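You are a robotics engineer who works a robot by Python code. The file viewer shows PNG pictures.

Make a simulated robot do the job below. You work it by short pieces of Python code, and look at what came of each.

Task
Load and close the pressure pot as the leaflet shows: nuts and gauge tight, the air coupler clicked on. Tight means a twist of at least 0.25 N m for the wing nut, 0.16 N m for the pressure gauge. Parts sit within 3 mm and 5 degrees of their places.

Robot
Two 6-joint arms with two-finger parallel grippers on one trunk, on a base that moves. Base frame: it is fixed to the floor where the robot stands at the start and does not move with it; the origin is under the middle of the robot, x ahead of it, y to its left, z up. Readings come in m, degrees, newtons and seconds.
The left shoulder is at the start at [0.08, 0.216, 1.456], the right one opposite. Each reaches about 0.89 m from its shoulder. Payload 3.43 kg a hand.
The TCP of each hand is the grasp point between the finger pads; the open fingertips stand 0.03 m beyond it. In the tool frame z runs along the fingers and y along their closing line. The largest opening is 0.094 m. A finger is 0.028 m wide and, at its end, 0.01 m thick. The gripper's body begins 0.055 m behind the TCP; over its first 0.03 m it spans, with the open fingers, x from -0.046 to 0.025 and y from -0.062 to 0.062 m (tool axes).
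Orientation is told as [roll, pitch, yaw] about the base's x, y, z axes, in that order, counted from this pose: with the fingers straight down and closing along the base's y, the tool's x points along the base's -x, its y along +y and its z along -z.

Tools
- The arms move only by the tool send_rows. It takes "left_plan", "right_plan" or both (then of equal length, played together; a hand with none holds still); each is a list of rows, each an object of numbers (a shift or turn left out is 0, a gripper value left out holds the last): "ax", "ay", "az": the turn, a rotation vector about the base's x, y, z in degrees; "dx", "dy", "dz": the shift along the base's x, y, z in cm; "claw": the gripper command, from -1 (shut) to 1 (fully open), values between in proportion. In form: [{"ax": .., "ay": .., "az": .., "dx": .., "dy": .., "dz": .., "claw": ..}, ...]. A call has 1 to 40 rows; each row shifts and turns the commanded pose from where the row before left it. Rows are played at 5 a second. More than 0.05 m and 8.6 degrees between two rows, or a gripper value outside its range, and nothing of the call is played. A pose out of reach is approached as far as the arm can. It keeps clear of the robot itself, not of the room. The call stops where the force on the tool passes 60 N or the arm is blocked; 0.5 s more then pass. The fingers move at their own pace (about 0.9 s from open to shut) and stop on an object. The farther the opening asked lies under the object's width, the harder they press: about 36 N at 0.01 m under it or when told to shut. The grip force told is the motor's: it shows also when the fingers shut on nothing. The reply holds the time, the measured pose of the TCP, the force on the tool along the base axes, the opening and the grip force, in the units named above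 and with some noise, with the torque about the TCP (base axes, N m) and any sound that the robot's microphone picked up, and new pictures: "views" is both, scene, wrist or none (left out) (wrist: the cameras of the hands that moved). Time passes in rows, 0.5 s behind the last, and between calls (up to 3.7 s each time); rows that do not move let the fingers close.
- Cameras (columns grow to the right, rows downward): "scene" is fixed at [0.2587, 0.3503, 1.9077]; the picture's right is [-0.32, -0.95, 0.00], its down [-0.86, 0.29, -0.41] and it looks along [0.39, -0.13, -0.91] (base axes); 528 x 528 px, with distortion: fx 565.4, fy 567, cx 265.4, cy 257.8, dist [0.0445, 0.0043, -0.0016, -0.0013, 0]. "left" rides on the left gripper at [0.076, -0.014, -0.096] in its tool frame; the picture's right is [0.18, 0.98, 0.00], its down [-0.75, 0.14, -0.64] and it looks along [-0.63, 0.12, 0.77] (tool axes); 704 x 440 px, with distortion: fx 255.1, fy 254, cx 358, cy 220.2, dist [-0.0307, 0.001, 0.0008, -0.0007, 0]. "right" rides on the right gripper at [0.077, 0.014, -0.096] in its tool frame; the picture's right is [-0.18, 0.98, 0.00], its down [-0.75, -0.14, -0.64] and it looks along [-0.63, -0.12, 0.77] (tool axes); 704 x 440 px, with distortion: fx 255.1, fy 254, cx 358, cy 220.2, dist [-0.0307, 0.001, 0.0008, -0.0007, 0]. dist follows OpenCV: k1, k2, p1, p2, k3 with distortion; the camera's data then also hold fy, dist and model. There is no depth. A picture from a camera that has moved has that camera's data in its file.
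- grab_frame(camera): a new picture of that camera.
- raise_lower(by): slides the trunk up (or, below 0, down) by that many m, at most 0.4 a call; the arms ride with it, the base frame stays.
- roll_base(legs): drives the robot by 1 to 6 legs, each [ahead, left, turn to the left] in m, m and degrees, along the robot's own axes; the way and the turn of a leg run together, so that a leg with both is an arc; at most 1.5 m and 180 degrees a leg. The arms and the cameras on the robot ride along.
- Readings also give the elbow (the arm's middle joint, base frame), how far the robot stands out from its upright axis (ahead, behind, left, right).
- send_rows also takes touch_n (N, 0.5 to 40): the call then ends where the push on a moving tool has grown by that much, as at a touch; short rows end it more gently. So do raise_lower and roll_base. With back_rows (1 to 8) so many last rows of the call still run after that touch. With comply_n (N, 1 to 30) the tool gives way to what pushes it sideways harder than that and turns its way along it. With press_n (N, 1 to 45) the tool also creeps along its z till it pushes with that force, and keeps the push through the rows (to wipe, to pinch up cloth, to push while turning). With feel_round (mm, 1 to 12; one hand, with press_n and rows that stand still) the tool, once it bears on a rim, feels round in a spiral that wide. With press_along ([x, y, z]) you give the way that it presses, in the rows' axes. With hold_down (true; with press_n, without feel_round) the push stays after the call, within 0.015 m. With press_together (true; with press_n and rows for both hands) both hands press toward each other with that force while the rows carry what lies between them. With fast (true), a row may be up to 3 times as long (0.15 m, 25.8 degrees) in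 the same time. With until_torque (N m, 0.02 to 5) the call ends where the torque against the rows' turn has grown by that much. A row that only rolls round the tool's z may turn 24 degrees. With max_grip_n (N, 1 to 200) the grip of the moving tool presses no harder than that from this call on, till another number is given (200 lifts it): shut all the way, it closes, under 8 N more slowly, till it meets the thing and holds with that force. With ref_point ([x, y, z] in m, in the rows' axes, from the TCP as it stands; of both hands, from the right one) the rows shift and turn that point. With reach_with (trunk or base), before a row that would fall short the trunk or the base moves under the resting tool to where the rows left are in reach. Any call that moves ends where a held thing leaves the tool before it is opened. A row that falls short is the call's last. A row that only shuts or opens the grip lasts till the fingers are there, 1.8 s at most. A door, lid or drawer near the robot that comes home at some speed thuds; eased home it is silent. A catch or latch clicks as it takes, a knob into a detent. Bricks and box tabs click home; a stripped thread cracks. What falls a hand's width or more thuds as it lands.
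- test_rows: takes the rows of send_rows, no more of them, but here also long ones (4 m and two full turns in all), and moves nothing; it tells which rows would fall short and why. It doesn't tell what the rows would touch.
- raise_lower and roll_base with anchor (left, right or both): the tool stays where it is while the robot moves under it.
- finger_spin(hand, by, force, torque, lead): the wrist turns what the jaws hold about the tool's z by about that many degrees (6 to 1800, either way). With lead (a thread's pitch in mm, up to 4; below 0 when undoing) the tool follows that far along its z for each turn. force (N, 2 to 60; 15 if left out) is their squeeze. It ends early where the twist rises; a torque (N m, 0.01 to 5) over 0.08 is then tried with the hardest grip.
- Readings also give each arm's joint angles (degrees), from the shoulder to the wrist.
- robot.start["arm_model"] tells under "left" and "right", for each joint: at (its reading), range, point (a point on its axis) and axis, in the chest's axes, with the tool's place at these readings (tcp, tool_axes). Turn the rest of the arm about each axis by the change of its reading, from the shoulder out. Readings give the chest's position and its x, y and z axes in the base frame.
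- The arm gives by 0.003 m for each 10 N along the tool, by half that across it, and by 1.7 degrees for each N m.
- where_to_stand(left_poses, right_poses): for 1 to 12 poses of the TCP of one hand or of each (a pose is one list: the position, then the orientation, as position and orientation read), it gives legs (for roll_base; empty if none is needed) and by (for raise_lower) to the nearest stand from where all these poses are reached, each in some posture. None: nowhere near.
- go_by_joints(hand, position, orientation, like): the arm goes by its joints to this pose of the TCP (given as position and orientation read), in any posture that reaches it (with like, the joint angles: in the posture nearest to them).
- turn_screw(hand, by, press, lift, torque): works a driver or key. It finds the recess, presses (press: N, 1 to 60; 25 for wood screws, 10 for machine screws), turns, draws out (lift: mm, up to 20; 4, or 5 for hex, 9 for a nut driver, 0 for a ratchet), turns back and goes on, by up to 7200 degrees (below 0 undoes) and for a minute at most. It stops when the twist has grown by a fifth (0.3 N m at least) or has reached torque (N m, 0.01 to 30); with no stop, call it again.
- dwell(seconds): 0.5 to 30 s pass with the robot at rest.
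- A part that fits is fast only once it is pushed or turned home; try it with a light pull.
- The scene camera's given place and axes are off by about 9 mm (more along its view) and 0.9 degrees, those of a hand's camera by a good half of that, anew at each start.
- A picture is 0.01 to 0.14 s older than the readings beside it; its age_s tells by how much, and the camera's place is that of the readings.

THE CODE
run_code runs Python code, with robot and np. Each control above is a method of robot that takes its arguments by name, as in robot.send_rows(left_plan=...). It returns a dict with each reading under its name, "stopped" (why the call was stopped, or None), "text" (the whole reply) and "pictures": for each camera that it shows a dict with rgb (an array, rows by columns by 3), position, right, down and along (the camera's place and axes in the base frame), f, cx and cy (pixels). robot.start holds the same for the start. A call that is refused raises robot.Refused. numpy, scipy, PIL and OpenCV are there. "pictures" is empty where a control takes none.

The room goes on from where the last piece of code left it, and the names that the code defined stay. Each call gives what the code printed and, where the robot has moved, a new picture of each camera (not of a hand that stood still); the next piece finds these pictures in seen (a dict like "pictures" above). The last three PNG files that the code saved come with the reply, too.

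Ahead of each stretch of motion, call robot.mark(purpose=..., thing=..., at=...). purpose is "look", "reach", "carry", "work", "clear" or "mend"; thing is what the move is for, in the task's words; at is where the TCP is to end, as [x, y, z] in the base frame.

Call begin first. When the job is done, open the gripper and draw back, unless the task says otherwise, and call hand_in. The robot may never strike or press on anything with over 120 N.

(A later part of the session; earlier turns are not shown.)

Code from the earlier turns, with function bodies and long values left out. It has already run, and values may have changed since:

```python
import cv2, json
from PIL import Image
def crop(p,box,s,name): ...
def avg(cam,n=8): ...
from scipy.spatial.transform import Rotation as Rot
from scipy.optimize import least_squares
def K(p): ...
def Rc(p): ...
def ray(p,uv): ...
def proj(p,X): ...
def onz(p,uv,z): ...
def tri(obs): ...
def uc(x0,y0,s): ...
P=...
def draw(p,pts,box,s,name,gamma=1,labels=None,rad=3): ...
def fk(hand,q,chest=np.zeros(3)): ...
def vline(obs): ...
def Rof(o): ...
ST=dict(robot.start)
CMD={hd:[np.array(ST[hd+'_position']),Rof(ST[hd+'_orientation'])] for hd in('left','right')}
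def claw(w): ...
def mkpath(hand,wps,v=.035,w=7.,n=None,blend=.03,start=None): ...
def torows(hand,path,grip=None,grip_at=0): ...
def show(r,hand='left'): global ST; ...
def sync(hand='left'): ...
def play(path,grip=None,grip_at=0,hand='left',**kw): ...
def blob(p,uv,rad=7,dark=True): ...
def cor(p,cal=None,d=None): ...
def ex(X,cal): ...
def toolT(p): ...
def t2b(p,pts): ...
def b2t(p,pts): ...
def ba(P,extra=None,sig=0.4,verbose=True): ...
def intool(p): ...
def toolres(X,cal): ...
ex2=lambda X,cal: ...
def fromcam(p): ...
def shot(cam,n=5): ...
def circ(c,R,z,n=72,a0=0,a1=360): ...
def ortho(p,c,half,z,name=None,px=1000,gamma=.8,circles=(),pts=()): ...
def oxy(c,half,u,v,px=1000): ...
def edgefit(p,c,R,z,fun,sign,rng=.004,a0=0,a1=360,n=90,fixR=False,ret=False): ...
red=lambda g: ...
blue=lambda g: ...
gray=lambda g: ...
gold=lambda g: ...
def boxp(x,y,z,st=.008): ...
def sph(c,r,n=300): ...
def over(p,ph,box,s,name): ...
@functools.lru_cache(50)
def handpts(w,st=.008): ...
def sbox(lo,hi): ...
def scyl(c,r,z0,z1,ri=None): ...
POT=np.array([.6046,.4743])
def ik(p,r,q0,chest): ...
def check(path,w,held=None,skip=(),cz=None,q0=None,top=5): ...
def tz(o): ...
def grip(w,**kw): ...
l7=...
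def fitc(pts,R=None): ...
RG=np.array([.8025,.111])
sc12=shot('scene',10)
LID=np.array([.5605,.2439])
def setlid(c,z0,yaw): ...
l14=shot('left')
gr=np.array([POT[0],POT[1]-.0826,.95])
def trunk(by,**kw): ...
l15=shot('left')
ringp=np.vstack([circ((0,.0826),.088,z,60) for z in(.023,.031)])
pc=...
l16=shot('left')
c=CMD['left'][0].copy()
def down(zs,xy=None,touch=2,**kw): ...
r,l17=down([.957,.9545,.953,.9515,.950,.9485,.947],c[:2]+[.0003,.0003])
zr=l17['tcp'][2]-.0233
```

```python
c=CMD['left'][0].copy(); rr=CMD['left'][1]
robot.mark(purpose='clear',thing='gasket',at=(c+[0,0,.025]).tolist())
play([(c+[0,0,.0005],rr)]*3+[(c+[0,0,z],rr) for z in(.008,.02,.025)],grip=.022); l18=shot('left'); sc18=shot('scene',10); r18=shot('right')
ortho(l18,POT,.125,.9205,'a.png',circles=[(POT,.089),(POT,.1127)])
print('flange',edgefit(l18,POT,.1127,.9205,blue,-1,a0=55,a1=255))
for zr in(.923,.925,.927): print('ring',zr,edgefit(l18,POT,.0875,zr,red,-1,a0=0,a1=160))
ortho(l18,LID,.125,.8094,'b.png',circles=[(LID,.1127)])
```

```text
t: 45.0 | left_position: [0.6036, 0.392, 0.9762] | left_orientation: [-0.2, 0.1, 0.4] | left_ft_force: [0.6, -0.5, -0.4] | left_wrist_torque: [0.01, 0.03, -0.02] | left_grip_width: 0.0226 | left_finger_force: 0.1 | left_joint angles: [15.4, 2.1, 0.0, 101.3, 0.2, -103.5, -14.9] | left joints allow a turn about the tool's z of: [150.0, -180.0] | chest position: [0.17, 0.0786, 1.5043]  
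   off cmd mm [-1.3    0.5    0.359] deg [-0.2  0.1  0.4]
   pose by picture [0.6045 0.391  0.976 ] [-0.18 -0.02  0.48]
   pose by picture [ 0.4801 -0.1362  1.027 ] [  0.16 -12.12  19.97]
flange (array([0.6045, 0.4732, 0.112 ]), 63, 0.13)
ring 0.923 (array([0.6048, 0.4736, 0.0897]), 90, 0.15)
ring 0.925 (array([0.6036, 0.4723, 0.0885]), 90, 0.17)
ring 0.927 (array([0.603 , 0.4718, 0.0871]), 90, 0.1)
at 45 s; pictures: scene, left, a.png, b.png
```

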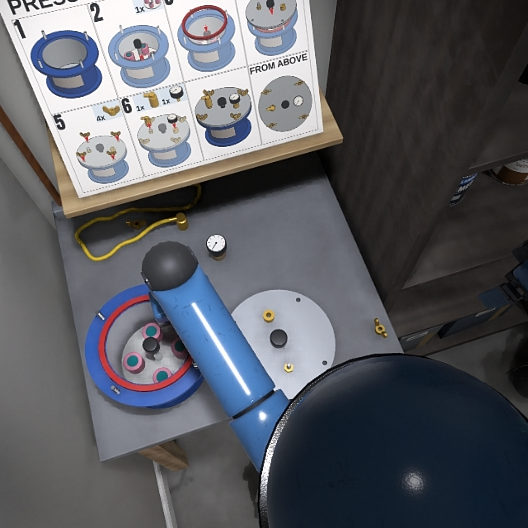

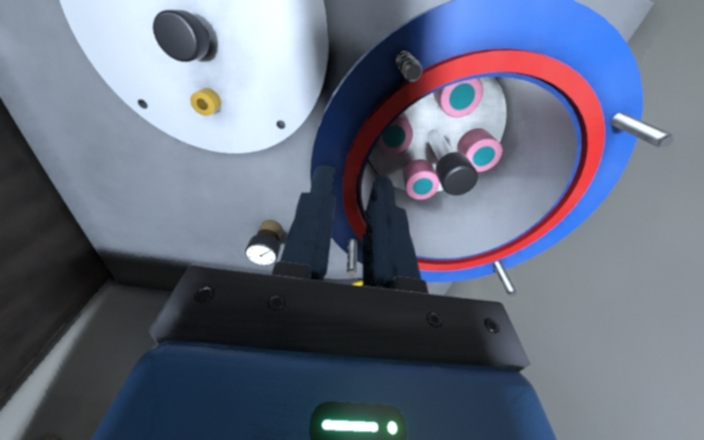

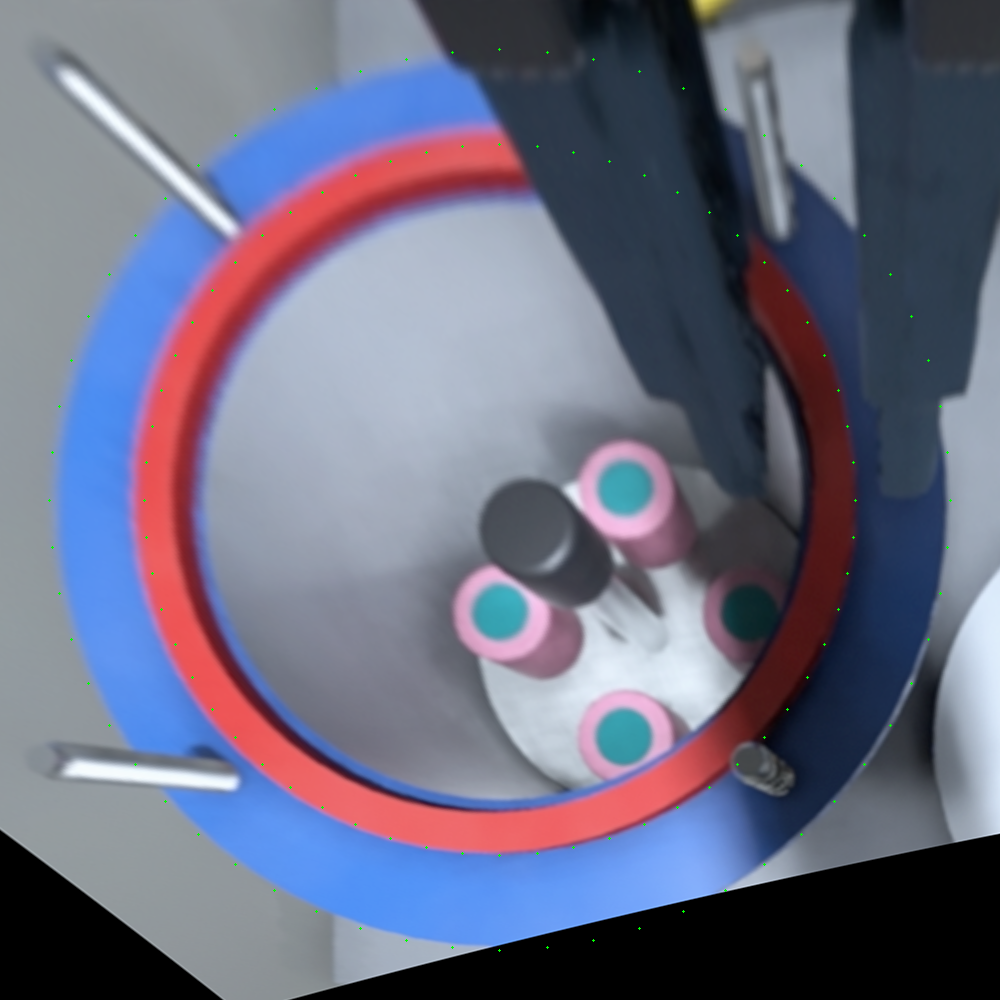

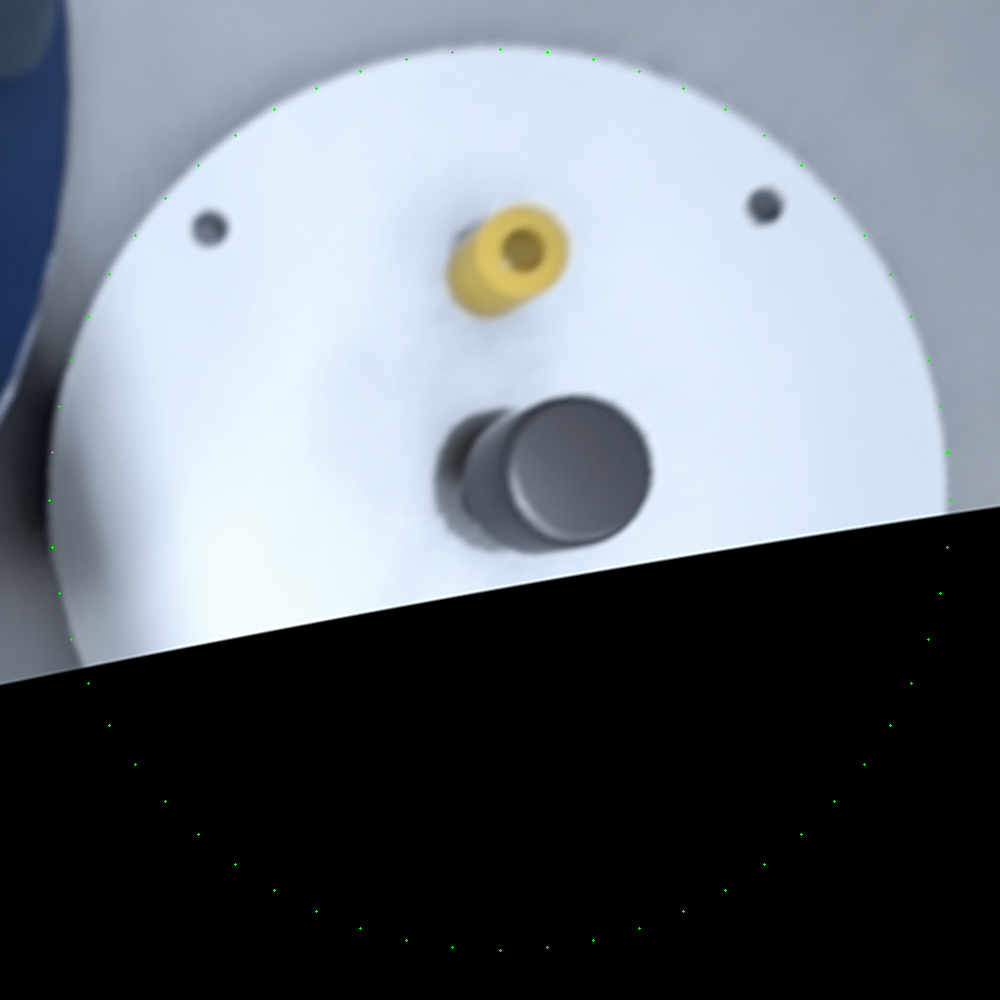

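```python
def tiles(items,half,name,px=240,cols=6,gamma=.7,R=None):
    ims=[]
    for lab,p,c in items:
        im=ortho(p,c,half,c[2],px=px,gamma=gamma).copy()
        if R:
            for a in np.linspace(0,6.283,12,endpoint=False): im[int(round((px-1)/2*(1+R/half*np.sin(a)))),int(round((px-1)/2*(1+R/half*np.cos(a))))]=(0,255,0); cv2.circle(im,(int(round((px-1)/2*(1+R/half*np.cos(a)))),int(round((px-1)/2*(1+R/half*np.sin(a))))),1,(0,255,0),-1)
        cv2.putText(im,lab,(3,14),0,.5,(255,255,0),1); ims.append(im)
    while len(ims)%cols: ims.append(np.zeros_like(ims[0]))
    Image.fromarray(np.vstack([np.hstack(ims[i:i+cols]) for i in range(0,len(ims),cols)])).save(name)
SG={'NR':(-1,-1),'NL':(-1,1),'FL':(1,1),'FR':(1,-1)}
S0={k:np.r_[np.array([.6044,.4737])+.0694*np.array(v),.954] for k,v in SG.items()}
IT=[(n+k,globals()[n],S0[k]) for n,ks in [('l7',['NL']),('l8',['NL','FL','FR']),('l9',['NL','FL','FR']),('l10',['NL','NR']),('l11',['NL','NR','FL']),('l16',['NL','NR','FL']),('l17',['NR','FL']),('l18',['NL','NR','FL','FR']),('l0',['NL','NR'])] for k in ks]
tiles(IT,.012,'a.png',R=.004)
crop(r18,(600,140,704,300),8,'b.png')
ortho(sc18,POT,.125,.924,'c.png',circles=[(POT,.078),(POT,.0875)])
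```

```text
at 45 s; pictures: a.png, b.png, c.png
```

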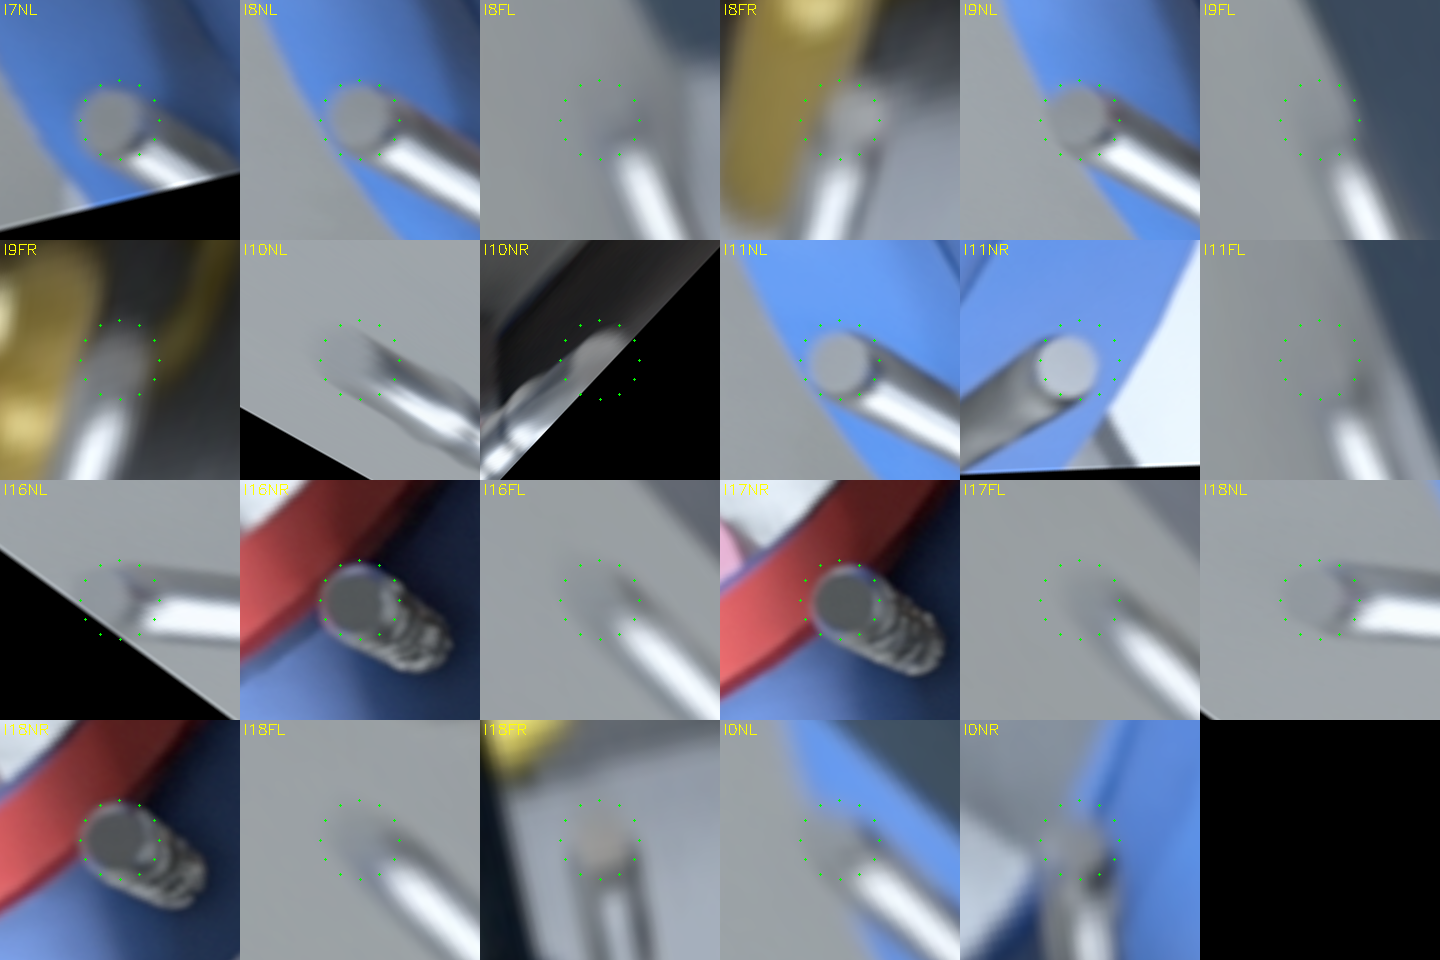

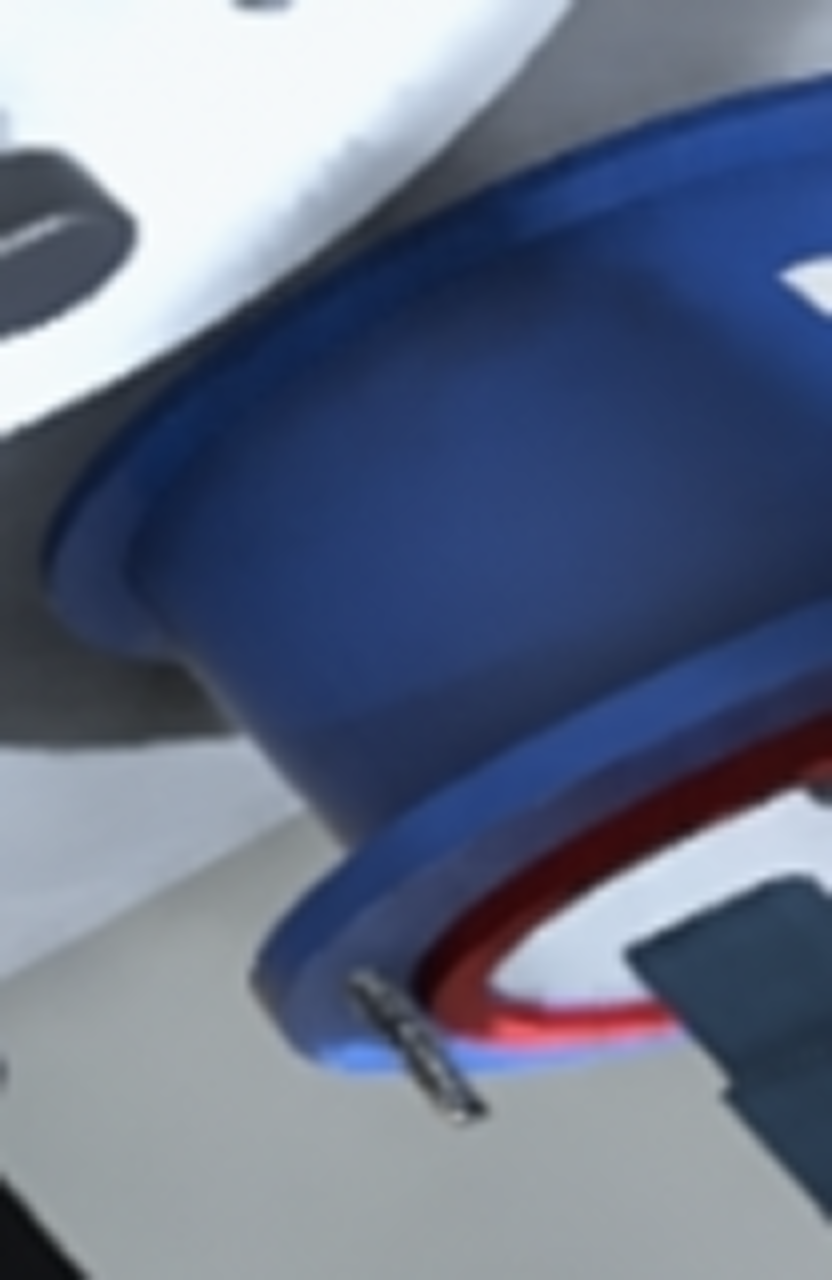

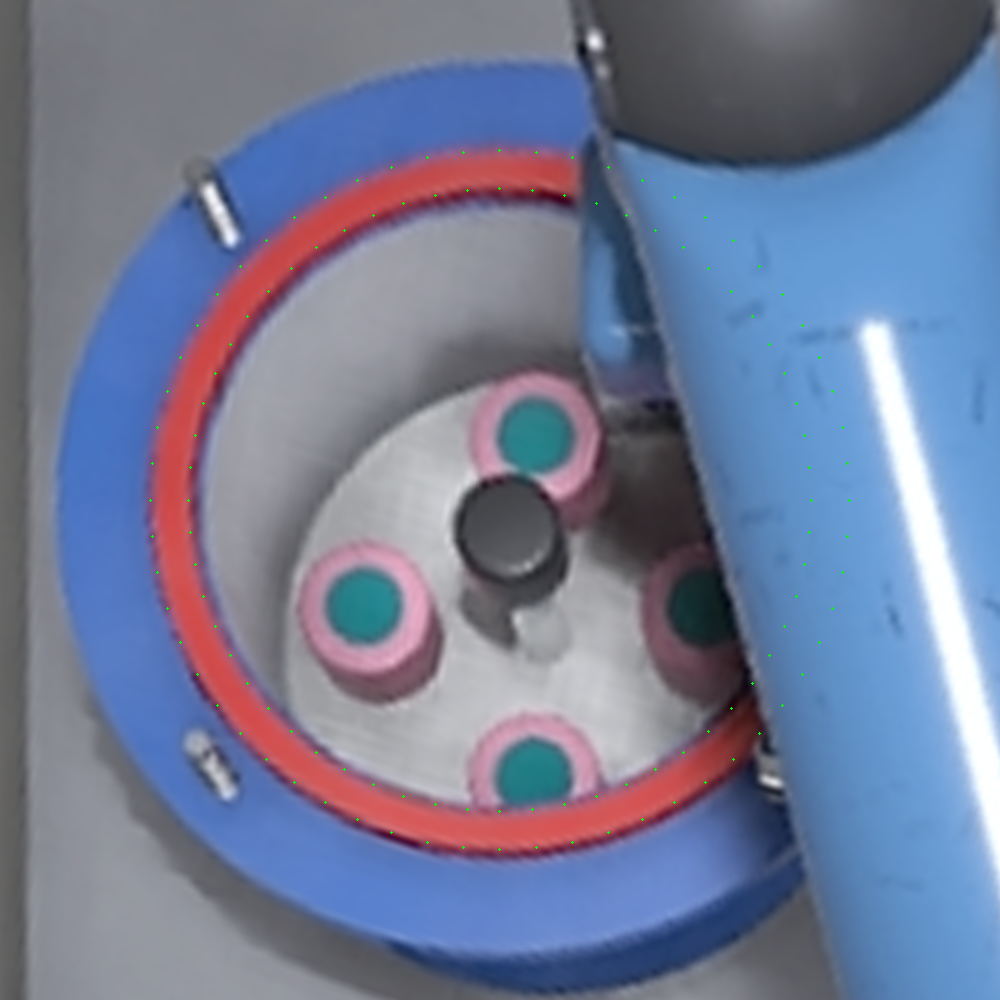

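```python
def tpick(items,half,picks,px=240,cols=6):
    out=[]
    for u,v in picks:
        lab,p,c=items[int(v//px)*cols+int(u//px)]; w=np.r_[oxy(c,half,u%px,v%px,px),c[2]]; out.append((lab,p,proj(cor(p),w)[0],w))
    return out
pk=tpick(IT,.012,[(111,120),(362,117),(603,112),(857,117),(1079,116),(1322,111),(117,360),(349,354),(838,363),(1066,367),(104,594),(353,601),(593,593),(843,603),(1088,598),(1316,596),(114,840),(356,839),(601,839)])
P['studNLtop']=[o for o in P['studNLtop'] if o[0] is not l7]
for lab,p,uv,w in pk: P['stud'+lab[-2:]+'top'].append((p,uv))
def autoblob(p,W,rad): return (p,blob(p,proj(cor(p),W)[0],rad))
Rz=lambda a:Rot.from_euler('z',a,degrees=True)
H2={k:np.r_[.5607,.2445,.8094]+Rz(2.3).apply(np.r_[.0695*np.array(v),0]) for k,v in SG.items()}
P['h2FL']=[autoblob(sc18,H2['FL'],5)]+[autoblob(p,H2['FL'],8) for p in(l16,l17,l18)]
P['h2FR']=[autoblob(sc18,H2['FR'],5)]+[autoblob(p,H2['FR'],8) for p in(l16,l17,l18)]
P['h2NR']=[autoblob(sc18,H2['NR'],4),autoblob(r18,H2['NR'],6)]
P['h2NL']=[autoblob(sc12,H2['NL'],5),autoblob(r18,H2['NL'],6)]
def sq(H,X):
    a=H[2]-H[0]; b=H[1]-H[3]
    return [(H[i][2]-X['holeNR'][2])/2e-4 for i in range(4)]+list((H[0]+H[2]-H[1]-H[3])[:2]/1e-4)+[(a[0]-b[1])/1e-4,(a[1]+b[0])/1e-4,(np.linalg.norm(a)-np.linalg.norm(X['holeNR']-X['holeFL']))/1e-4]
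ex3=lambda X,cal: ex2(X,cal)+sq([X['h2'+k] for k in('NR','NL','FL','FR')],X)+[(X['studNRbase'][2]-.9205)/5e-4,(X['cornerR'][2]-.8003)/5e-4]
def merge(p):
    if 'read' in p and not p.get('merged'):
        d=(p['read']-p['tcp'])/2; p['position']=np.array(p['position'])+d; p['tcp']=p['tcp']+d; p['merged']=True
for n in range(3,19): merge(globals()['l%d'%n])
merge(r18)
_shot=shot
def shot(cam,n=5):
    p=_shot(cam,n); merge(p); return p
X=ba(P,ex3,verbose=False)
def sqpose(pre,suf=''):
    H=np.array([X[pre+k+suf] for k in('NR','NL','FL','FR')]); a=H[2]+H[3]-H[0]-H[1]; return H.mean(0),round(float(np.degrees(np.arctan2(a[1],a[0]))),2),np.linalg.norm(H[2]-H[0])/2
for k in P:
    if k.startswith(('stud','h2')): print(k,X[k],[tuple(np.round(proj(cor(p),X[k])[0]-uv,1).tolist()) for p,uv in P[k]])
print('pot',sqpose('stud','top'),'lid',sqpose('h2'),'old',sqpose('hole'),X['knob'],X['nip'],X['port'])
```

```text
scene [-5.4944  4.2652 11.2616] [ 0.4201 -0.7322  0.0705]
left [ 3.4739 -3.5351 -9.0897] [-0.3458  0.3099 -0.5275]
right [-5.6001 -0.7992  0.1425] [0.0557 0.183  0.0794]
  pic right [ 0.4594 -0.0406  1.0002] [ 0.1  0.2 -0. ] [ 0.03  0.02 -0.01]
  pic left [0.4891 0.4088 0.9989] [0.3 0.  2. ] [-0.01 -0.05  0.  ]
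  pic left [0.5303 0.129  0.9793] [ 0.3  0.7 -0.1] [-0.02  0.01  0.13]
  pic left [0.5988 0.4748 1.069 ] [ 0.2 -0.3  0.4] [-0.05 -0.22 -0.05]
  pic left [0.699  0.2081 0.9803] [ 0.1 -0.7 -0. ] [-0.02  0.13 -0.07]
  pic left [0.6009 0.4734 1.0216] [ 0.4  0.4 -0.7] [0.01 0.   0.05]
  pic left [0.6018 0.4748 0.9988] [-0.1  0.4 -0.4] [ 0.01  0.09 -0.01]
  pic left [0.602  0.4742 0.9068] [-0.7  0.4  0.2] [-0.01 -0.02  0.01]
  pic left [0.6019 0.4658 1.0019] [-0.2 -0.3  0.5] [-0.    0.03 -0.01]
  pic left [0.6048 0.3912 0.9597] [-0.4 -0.5  0.2] [-0.04 -0.08  0.05]
  pic left [0.6041 0.3915 0.9761] [ 0.3 -0.5 -0. ] [ 0.01  0.01 -0.03]
  pic left [0.8492 0.1436 0.9217] [-0.  -0.4 -0.2] [-0.01 -0.   -0.03]
  pic left [0.6045 0.3906 0.9508] [-0.4  0.2 -0.4] [ 0.04 -0.02  0.03]
  pic right [ 0.4798 -0.1366  1.0271] [0.1 0.1 0.1] [ 0.02 -0.01 -0.02]
{'tip': array([0.0136, 0.0008, 0.0286]), 'scrA': array([ 0.0226,  0.0402, -0.064 ]), 'scrB': array([ 0.0225,  0.0221, -0.0639])}
studNLbase [0.5354 0.5439 0.9201] [(-0.3, -0.5), (-0.0, 0.4)]
studNLtop [0.5355 0.5439 0.954 ] [(0.6, 0.2), (0.4, 0.2), (-0.0, -0.0), (-0.0, -0.0), (-0.0, 0.1), (0.0, -0.0), (0.0, 0.0), (0.0, -0.2), (0.0, -0.0)]
studFRtop [0.6739 0.4043 0.9541] [(0.0, 0.2), (0.2, 0.2), (0.5, 0.0), (-0.2, -0.1), (0.3, -0.0)]
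studFRbase [0.6739 0.4043 0.9202] [(-0.5, -0.4), (0.1, -0.3)]
studFLtop [0.6744 0.5433 0.9542] [(0.4, 0.1), (-0.0, -0.2), (-0.4, -0.1), (0.5, -0.3), (-0.2, 0.3), (-0.0, -0.0), (-0.4, 0.2)]
studFLbase [0.6744 0.5433 0.9201] [(-0.3, -0.2), (0.0, 0.1)]
studNRtop [0.5349 0.4049 0.9541] [(0.2, 0.4), (-0.1, 0.2), (-0.1, -0.0), (0.0, 0.0), (-0.0, -0.1), (-0.1, -0.0)]
studNRbase [0.5349 0.4049 0.9202] [(-0.2, -0.5), (-0.1, -0.3)]
h2FL [0.6279 0.3166 0.8101] [(0.6, -0.5), (0.0, -0.1), (0.2, 0.0), (0.1, -0.1)]
h2FR [0.6334 0.1778 0.8101] [(-0.0, 0.2), (-0.1, 0.1), (-0.0, 0.0), (-0.1, 0.1)]
h2NR [0.4945 0.1723 0.8101] [(-0.0, 0.1), (0.0, 0.1)]
h2NL [0.4891 0.3112 0.8101] [(0.1, 0.0), (-0.0, -0.0)]
pot (array([0.6047, 0.4741, 0.9541]), -0.24, np.float64(0.09826187049985856)) lid (array([0.5612, 0.2445, 0.8101]), 2.25, np.float64(0.09826922595038241)) old (array([0.6224, 0.2223, 0.8101]), 1.51, np.float64(0.09827119892924616)) [0.6216 0.2219 0.8461] [0.567  0.2207 0.8355] [0.6764 0.2238 0.8259]
at 45 s; pictures: none, as the robot has not moved
```

```python
POT=np.array([.6047,.4741]); LID=np.array([.5612,.2445]); setlid(LID,.801,2.25)
o4=[0,0,92]; g4=np.r_[LID,.851]; c=CMD['left'][0].copy()
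pd=mkpath('left',[([.592,.335,.99],[0,0,28]),(g4+[0,.005,.085],[0,0,82]),(g4+[0,0,.035],o4)],v=.03,w=7.5,blend=.03); check(pd,.052,top=6)
check(mkpath('left',[(g4,o4)],start=pd[-1]),.052)
t=robot.test_rows(left_plan=torows('left',pd+mkpath('left',[(g4,o4)],start=pd[-1])))['text']; print(t)
if 'short' not in t:
    robot.mark(purpose='reach',thing='lid',at=g4.tolist())
    play(pd,grip=.052); l19=shot('left'); sc19=shot('scene',8)
    ortho(l19,LID,.125,.810,'a.png',circles=[(LID,.1127)],pts=[X['h2'+k] for k in SG])
```

```text
15 rows; ik err 0.0; q min [  -9.   -7.    0.   94.    0. -106.  -12.] max [ 15.   2.   0. 107.   0. -88. 101.]
    finger-lidknob 12@14, finger-nip 21@14, finger-flange 28@0, finger-port 30@14, finger-studNR 38@2, finger-potbody 39@0
3 rows; ik err 0.0; q min [ -9.  -6.   0.  86.   0. -86. 101.] max [ -9.  -5.   0.  92.   0. -81. 101.]
    finger-port 7@2, finger-lidknob 8@0, finger-nip 9@2, finger-lid 11@2, finger-table 22@2
every row is in reach
t: 48.5 | left_position: [0.561, 0.2441, 0.8863] | left_orientation: [-0.1, -0.2, 92.5] | left_ft_force: [0.2, 0.6, 0.6] | left_wrist_torque: [0.01, 0.01, -0.02] | left_grip_width: 0.0523 | left_finger_force: 0.1 | left_joint angles: [-9.3, -6.1, 0.0, 93.8, -0.3, -87.6, 101.8] | left joints allow a turn about the tool's z of: [270.0, -70.0] | chest position: [0.1702, 0.0786, 1.5043]  
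   off cmd mm [-0.2 -0.4  0.3] deg [ 0.2  -0.09  0.5 ]
   pose by picture [0.5602 0.2429 0.8856] [-0.17 -0.3  92.56]
at 48 s; pictures: scene, left, a.png
```

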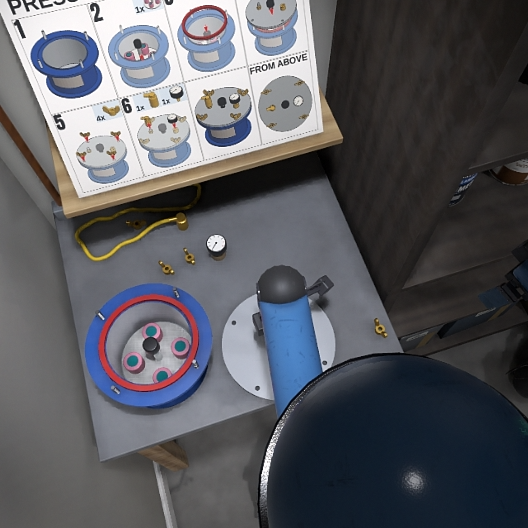

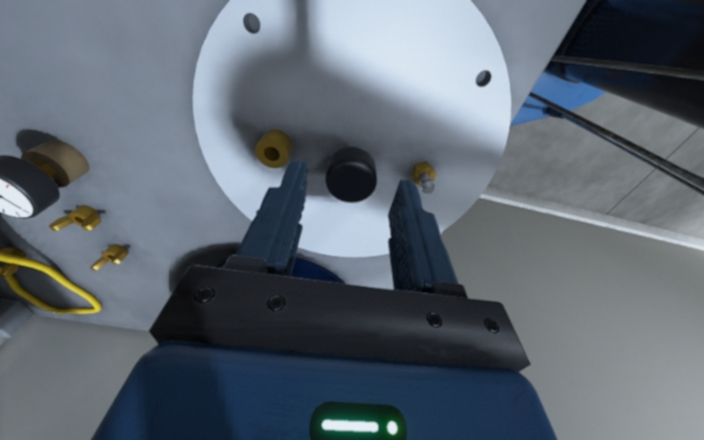

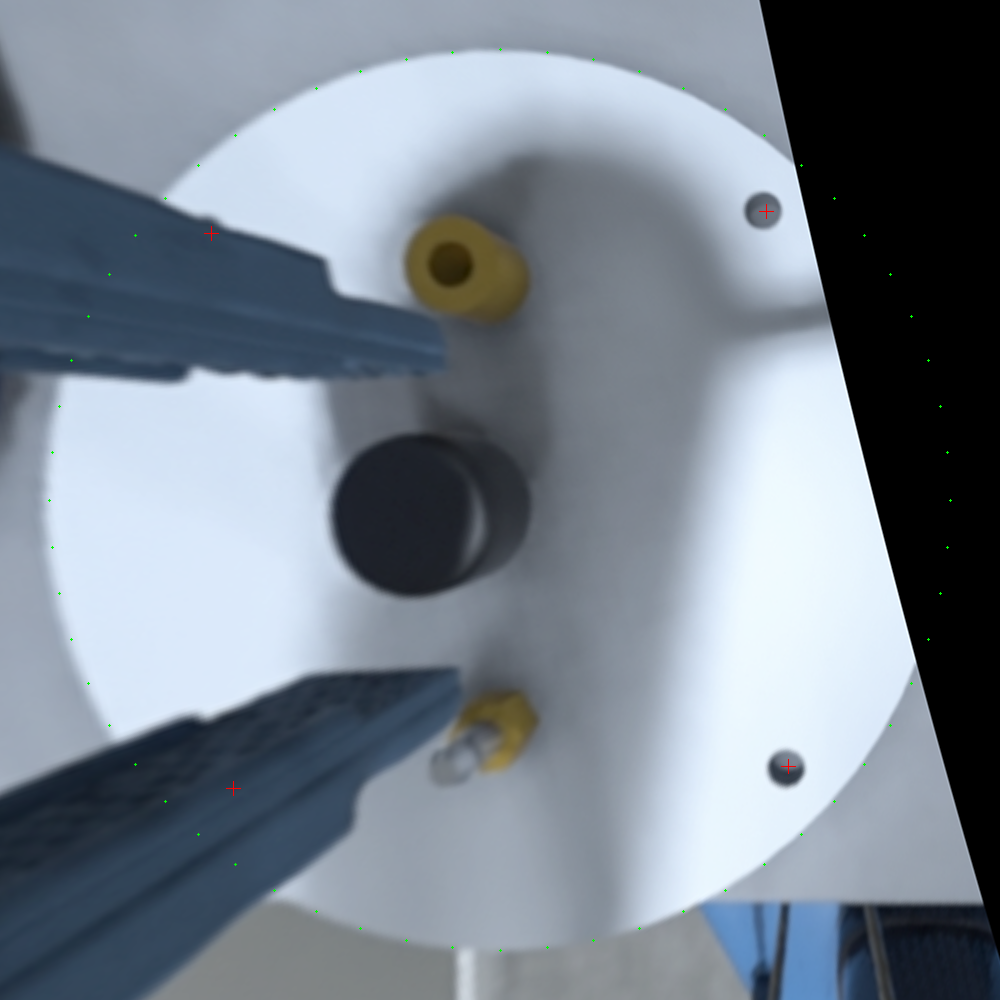

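```python
print('flange',edgefit(sc19,POT,.1127,.9205,blue,-1,a0=-60,a1=150),'ring',edgefit(sc19,POT,.0875,.924,red,-1),edgefit(sc19,POT,.078,.924,red,1))
ortho(sc19,POT,.125,.924,'b.png')
play(mkpath('left',[(g4+[.0003,.0007,0],o4)],v=.02)); grip(0); l20=shot('left')
ortho(l20,LID,.125,.810,'a.png',circles=[(LID,.1127)],pts=[X['h2'+k] for k in SG])
```

```text
flange (array([0.6048, 0.4743, 0.1122]), 87, 0.21) ring (array([0.6051, 0.4734, 0.0882]), 90, 0.24) (array([0.6046, 0.4732, 0.0777]), 90, 0.33)
t: 49.6 | left_position: [0.5603, 0.2452, 0.8497] | left_orientation: [-0.1, -0.1, 92.4] | left_ft_force: [-0.6, 0.7, -0.1] | left_wrist_torque: [0.01, 0.04, 0.0] | left_grip_width: 0.0523 | left_finger_force: 0.0 | left_joint angles: [-9.0, -4.8, 0.0, 86.2, -0.3, -81.2, 101.5] | left joints allow a turn about the tool's z of: [270.0, -70.0] | chest position: [0.1701, 0.0786, 1.5043]  
   off cmd mm [-1.2  0.  -1.3] deg [ 0.1 -0.1  0.4]
t: 51.2 | left_position: [0.56, 0.2453, 0.8494] | left_orientation: [0.0, -0.1, 92.4] | left_ft_force: [0.3, 0.0, 0.1] | left_mean force: [-0.03, -0.14, 0.09] | left_wrist_torque: [-0.01, 0.13, 0.02] | left_grip_width: 0.0335 | left_finger_force: 36.1 | left_joint angles: [-9.0, -4.9, 0.0, 86.2, -0.3, -81.2, 101.5] | left joints allow a turn about the tool's z of: [270.0, -70.0] | chest position: [0.1702, 0.0787, 1.5043]  
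   pose by picture [0.5605 0.2445 0.8508] [-0.17 -0.26 92.43]
at 51 s; pictures: scene, left, b.png, a.png
```

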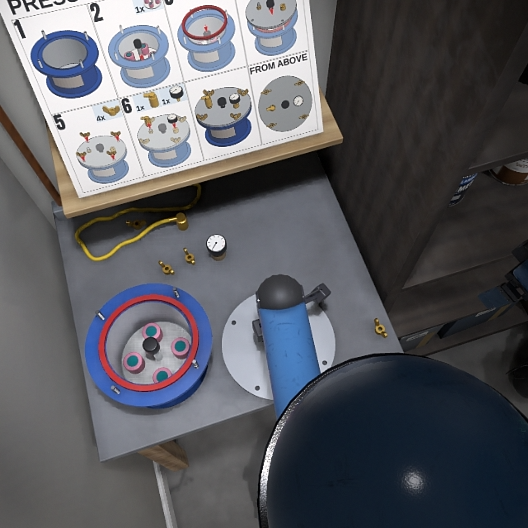

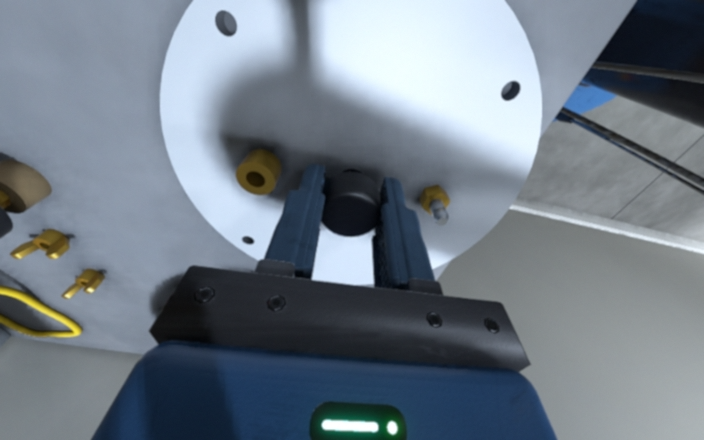

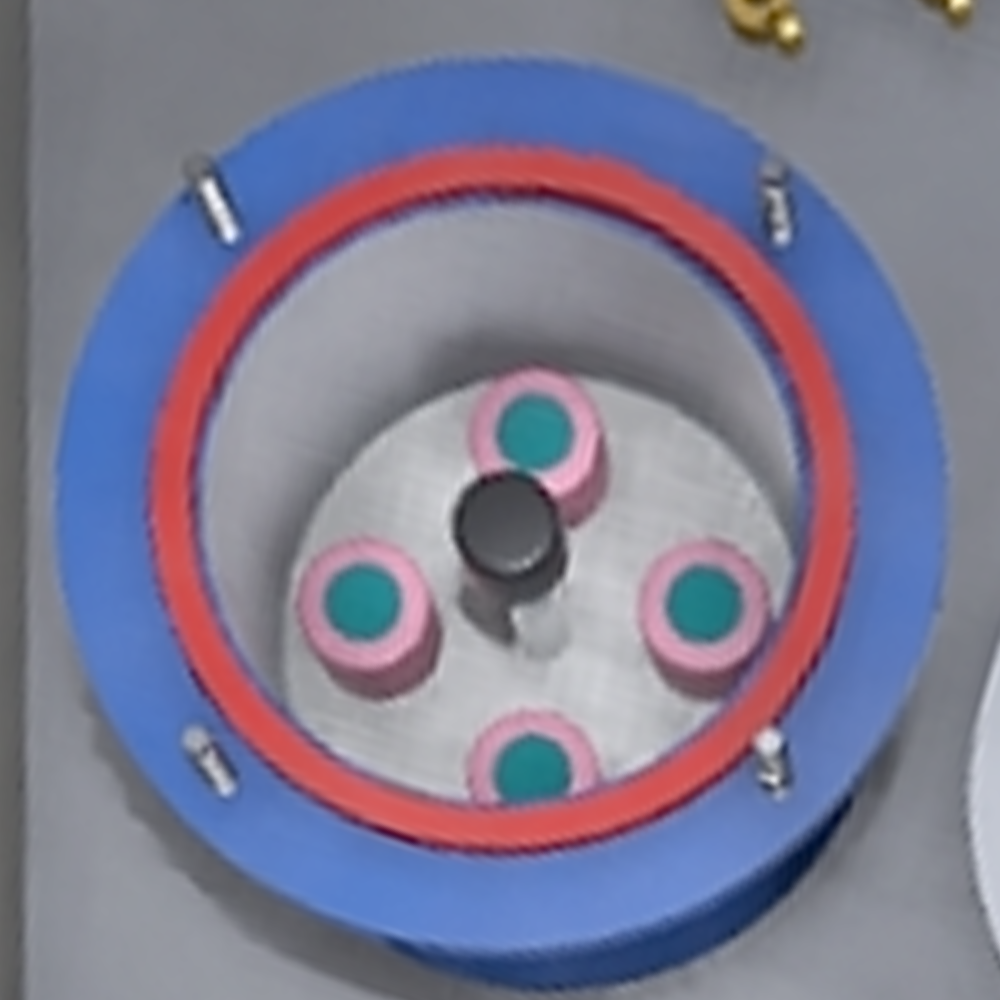

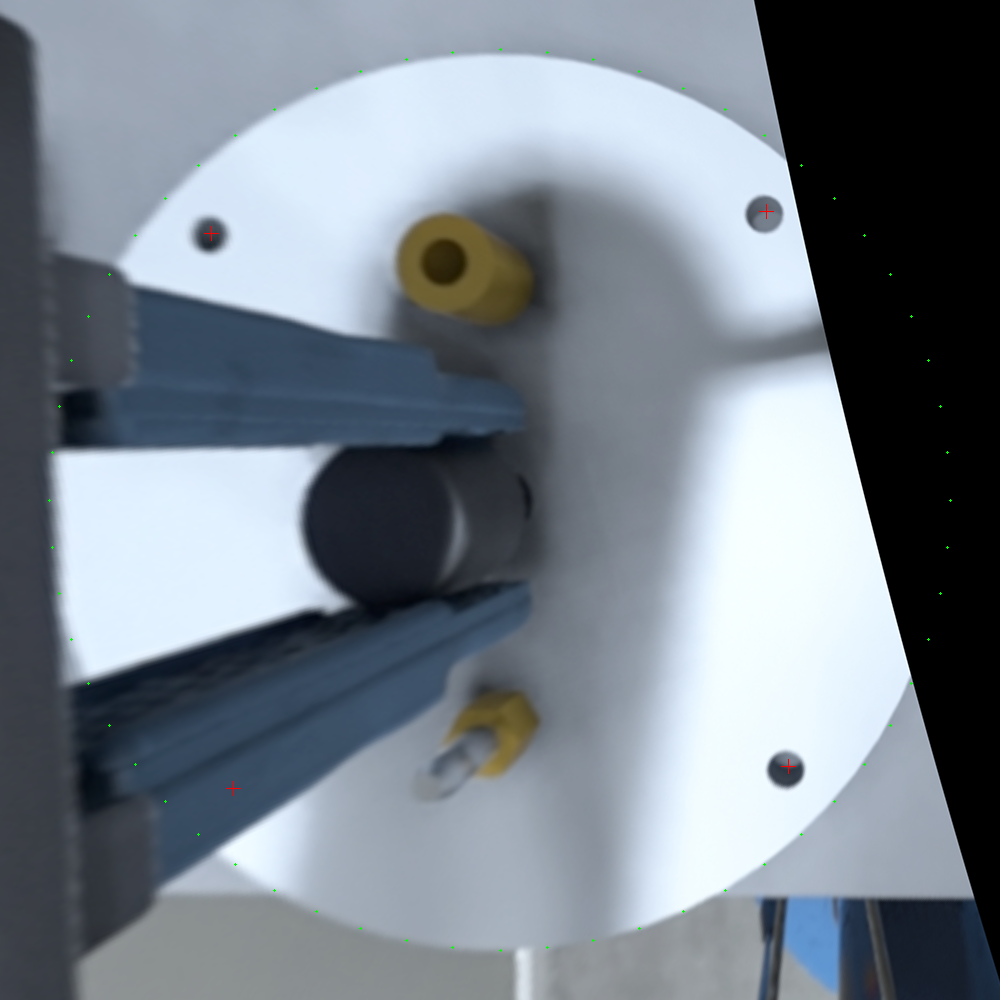

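```python
lidp=np.vstack([circ((0,0),.113,z,90) for z in(.04,.05)]+[circ((0,0),r,.05,90) for r in(.098,.08,.06)])
c=CMD['left'][0].copy()
ol=[0,0,-.45]; gl=np.r_[POT,1.011]
pe=mkpath('left',[(c+[.003,-.008,.03],o4),([.572,.228,.95],[0,0,75]),([.578,.235,1.026],[0,0,55]),([POT[0],POT[1],1.028],ol),(gl,ol)],v=.028,w=6,blend=.018); check(pe,.034,lidp,top=8,skip=['lid','lidknob','port','nip','table'])
t=robot.test_rows(left_plan=torows('left',pe))['text']; print(t)
def lidpose(p,show_=True,guess=None):
    """full pose of the held lid in the tool frame from its rim and holes"""
    t,R=toolT(p); z=t[2]-.0403; q=cor(p); yaw=p['ori'][2]
    uv=np.vstack([edgefit(p,t,.1125,z,gray,-1,a0=a+yaw,a1=b+yaw,n=n,ret=True)[1] for a,b,n in((62,150,40),(228,308,40),(-4,4,8))])
    hs=[(-1,-1),(-1,1),(1,-1)]; hu=[]
    for v in hs:
        W=np.r_[t[:2],z]+Rz(yaw).apply(np.r_[.0695*np.array(v),0])
        for it in range(2): W[:2]=edgefit(p,W,.0045,z,gray,1,rng=.003,n=36)[0][:2]
        hu.append(proj(q,W)[0])
    D=np.array([ray(q,u)[1] for u in uv]); o=q['position']
    def f(x):
        Rl=Rot.from_euler('xyz',x[3:6],degrees=True); n=Rl.apply([0,0,1.]); pts=o+D*(((x[:3]-o)@n)/(D@n))[:,None]
        return np.r_[(np.linalg.norm(pts-x[:3],axis=1)-x[6])/4e-4,(proj(q,x[:3]+Rl.apply(np.c_[.0695*np.array(hs),np.zeros(3)]))-hu).ravel()/.2,(x[6]-.1125)/5e-4]
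    s=least_squares(f,np.r_[t[:2],z,0,0,yaw,.1125],loss='soft_l1',x_scale=[1e-3]*3+[.5]*3+[1e-3])
    print('lid',s.x,'from tcp',(s.x[:3]-t)*1000,'rel angles',(s.x[3:6]-p['ori']).round(2),'res',s.fun[-7:].round(1)); return s.x
lidpose(l20)
if 'short' not in t:
    robot.mark(purpose='carry',thing='lid',at=[POT[0],POT[1],.974])
    play(pe); l21=shot('left'); sc21=shot('scene',10); r21=shot('right'); x=lidpose(l21)
    tiles([(k+' %.3f'%z,l21,np.r_[X['stud'+k+'top'][:2],z]) for k in('NR','NL') for z in(x[2],x[2]-.01,.954)],.012,'a.png',px=400,cols=3,R=.004)
```

```text
19 rows; ik err 0.0; q min [ -11.   -5.    0.   88.    0. -113.  -27.] max [ 27.   8.   0. 115.   0. -83. 101.]
    held-studNR 8@18, held-studNL 8@18, held-studFL 8@18, held-studFR 8@18, held-flange 21@5, held-potfoot 23@0, held-potbody 40@0, held-wall 45@18
every row is in reach
lid [ 0.5605  0.2451  0.8099 -0.0631  0.2523 92.1826  0.1121] from tcp [  0.2763   0.2192 -40.152 ] rel angles [ 0.1   0.51 -0.24] res [-0.6  0.2  0.8  1.2  2.1 -0.6 -0.7]
t: 56.0 | left_position: [0.6054, 0.4737, 1.0096] | left_orientation: [-0.2, 0.1, 0.1] | left_ft_force: [1.3, 0.1, -11.7] | left_wrist_torque: [0.01, 0.0, -0.02] | left_grip_width: 0.0335 | left_finger_force: 36.0 | left_joint angles: [26.9, 7.5, 0.0, 101.2, 0.2, -108.7, -26.8] | left joints allow a turn about the tool's z of: [140.0, -200.0] | chest position: [0.1717, 0.079, 1.5041]  
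   off cmd mm [ 0.7 -0.4 -1.4] deg [-0.2   0.1   0.55]
   pose by picture [0.6029 0.4731 1.0121] [-0.28  0.03  0.11]
   pose by picture [ 0.4803 -0.135   1.027 ] [  0.07 -11.91  20.08]
lid [ 0.6042  0.473   0.9707 -0.081   0.5463 -0.152   0.1122] from tcp [  0.0922  -0.4131 -40.1388] rel angles [ 0.2   0.51 -0.26] res [-1.1  0.3  0.6  1.5  1.4 -1.3 -0.7]
at 56 s; pictures: scene, left, a.png
```

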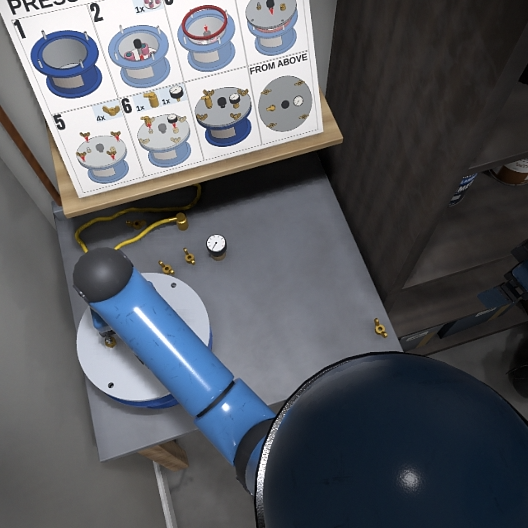

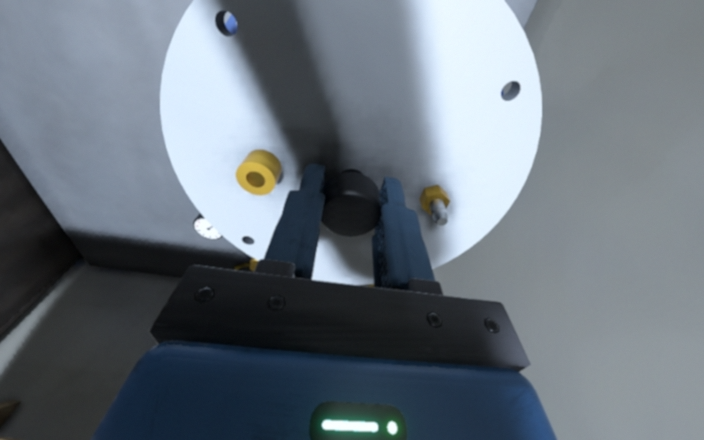

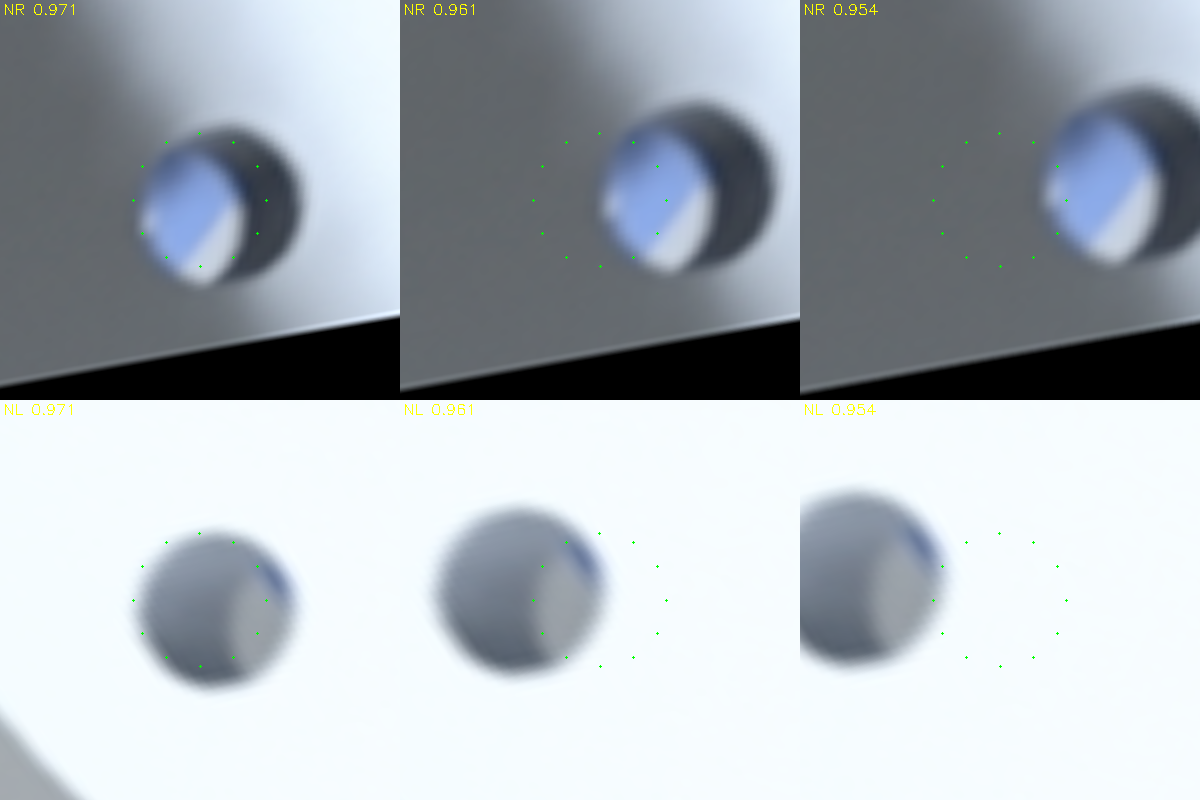

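```python
for k in('NL','FR'):
    W=np.r_[X['stud'+k+'top'][:2],.9707]; print(k,(onz(cor(sc21),autoblob(sc21,W,6)[1],.9707)-W)*1000)
c=CMD['left'][0].copy()
r,l22=down(list(np.arange(1.009,.9965,-.0015)),c[:2]+[.0003,.0008],touch=3)
x=lidpose(l22)
tiles([(k+' %.3f'%z,l22,np.r_[X['stud'+k+'top'][:2],z]) for k in('NR','NL') for z in(x[2],x[2]-.01,.954)],.012,'a.png',px=400,cols=3,R=.004)
```

```text
NL [ 0.1502 -0.661   0.    ]
FR [ 0.0733 -0.7044 -0.    ]
t: 58.1 | left_position: [0.6048, 0.4734, 0.9956] | left_orientation: [-0.2, 0.1, 0.1] | left_ft_force: [0.4, 0.3, -11.4] | left_wrist_torque: [0.02, -0.05, 0.03] | left_grip_width: 0.0335 | left_finger_force: 35.6 | left_joint angles: [27.1, 7.2, 0.0, 98.9, 0.2, -106.2, -27.0] | left joints allow a turn about the tool's z of: [140.0, -200.0] | chest position: [0.1716, 0.0789, 1.5041]  
   pose by picture [0.6031 0.475  0.9961] [-0.14  0.09  0.14]
lid [ 0.6041  0.474   0.9556 -0.0161  0.5538 -0.1415  0.1122] from tcp [  0.1187  -0.2489 -40.2278] rel angles [ 0.13  0.46 -0.28] res [-0.7  0.1  0.4  2.1  1.7 -0.1 -0.5]
at 58 s; pictures: scene, left, a.png
```

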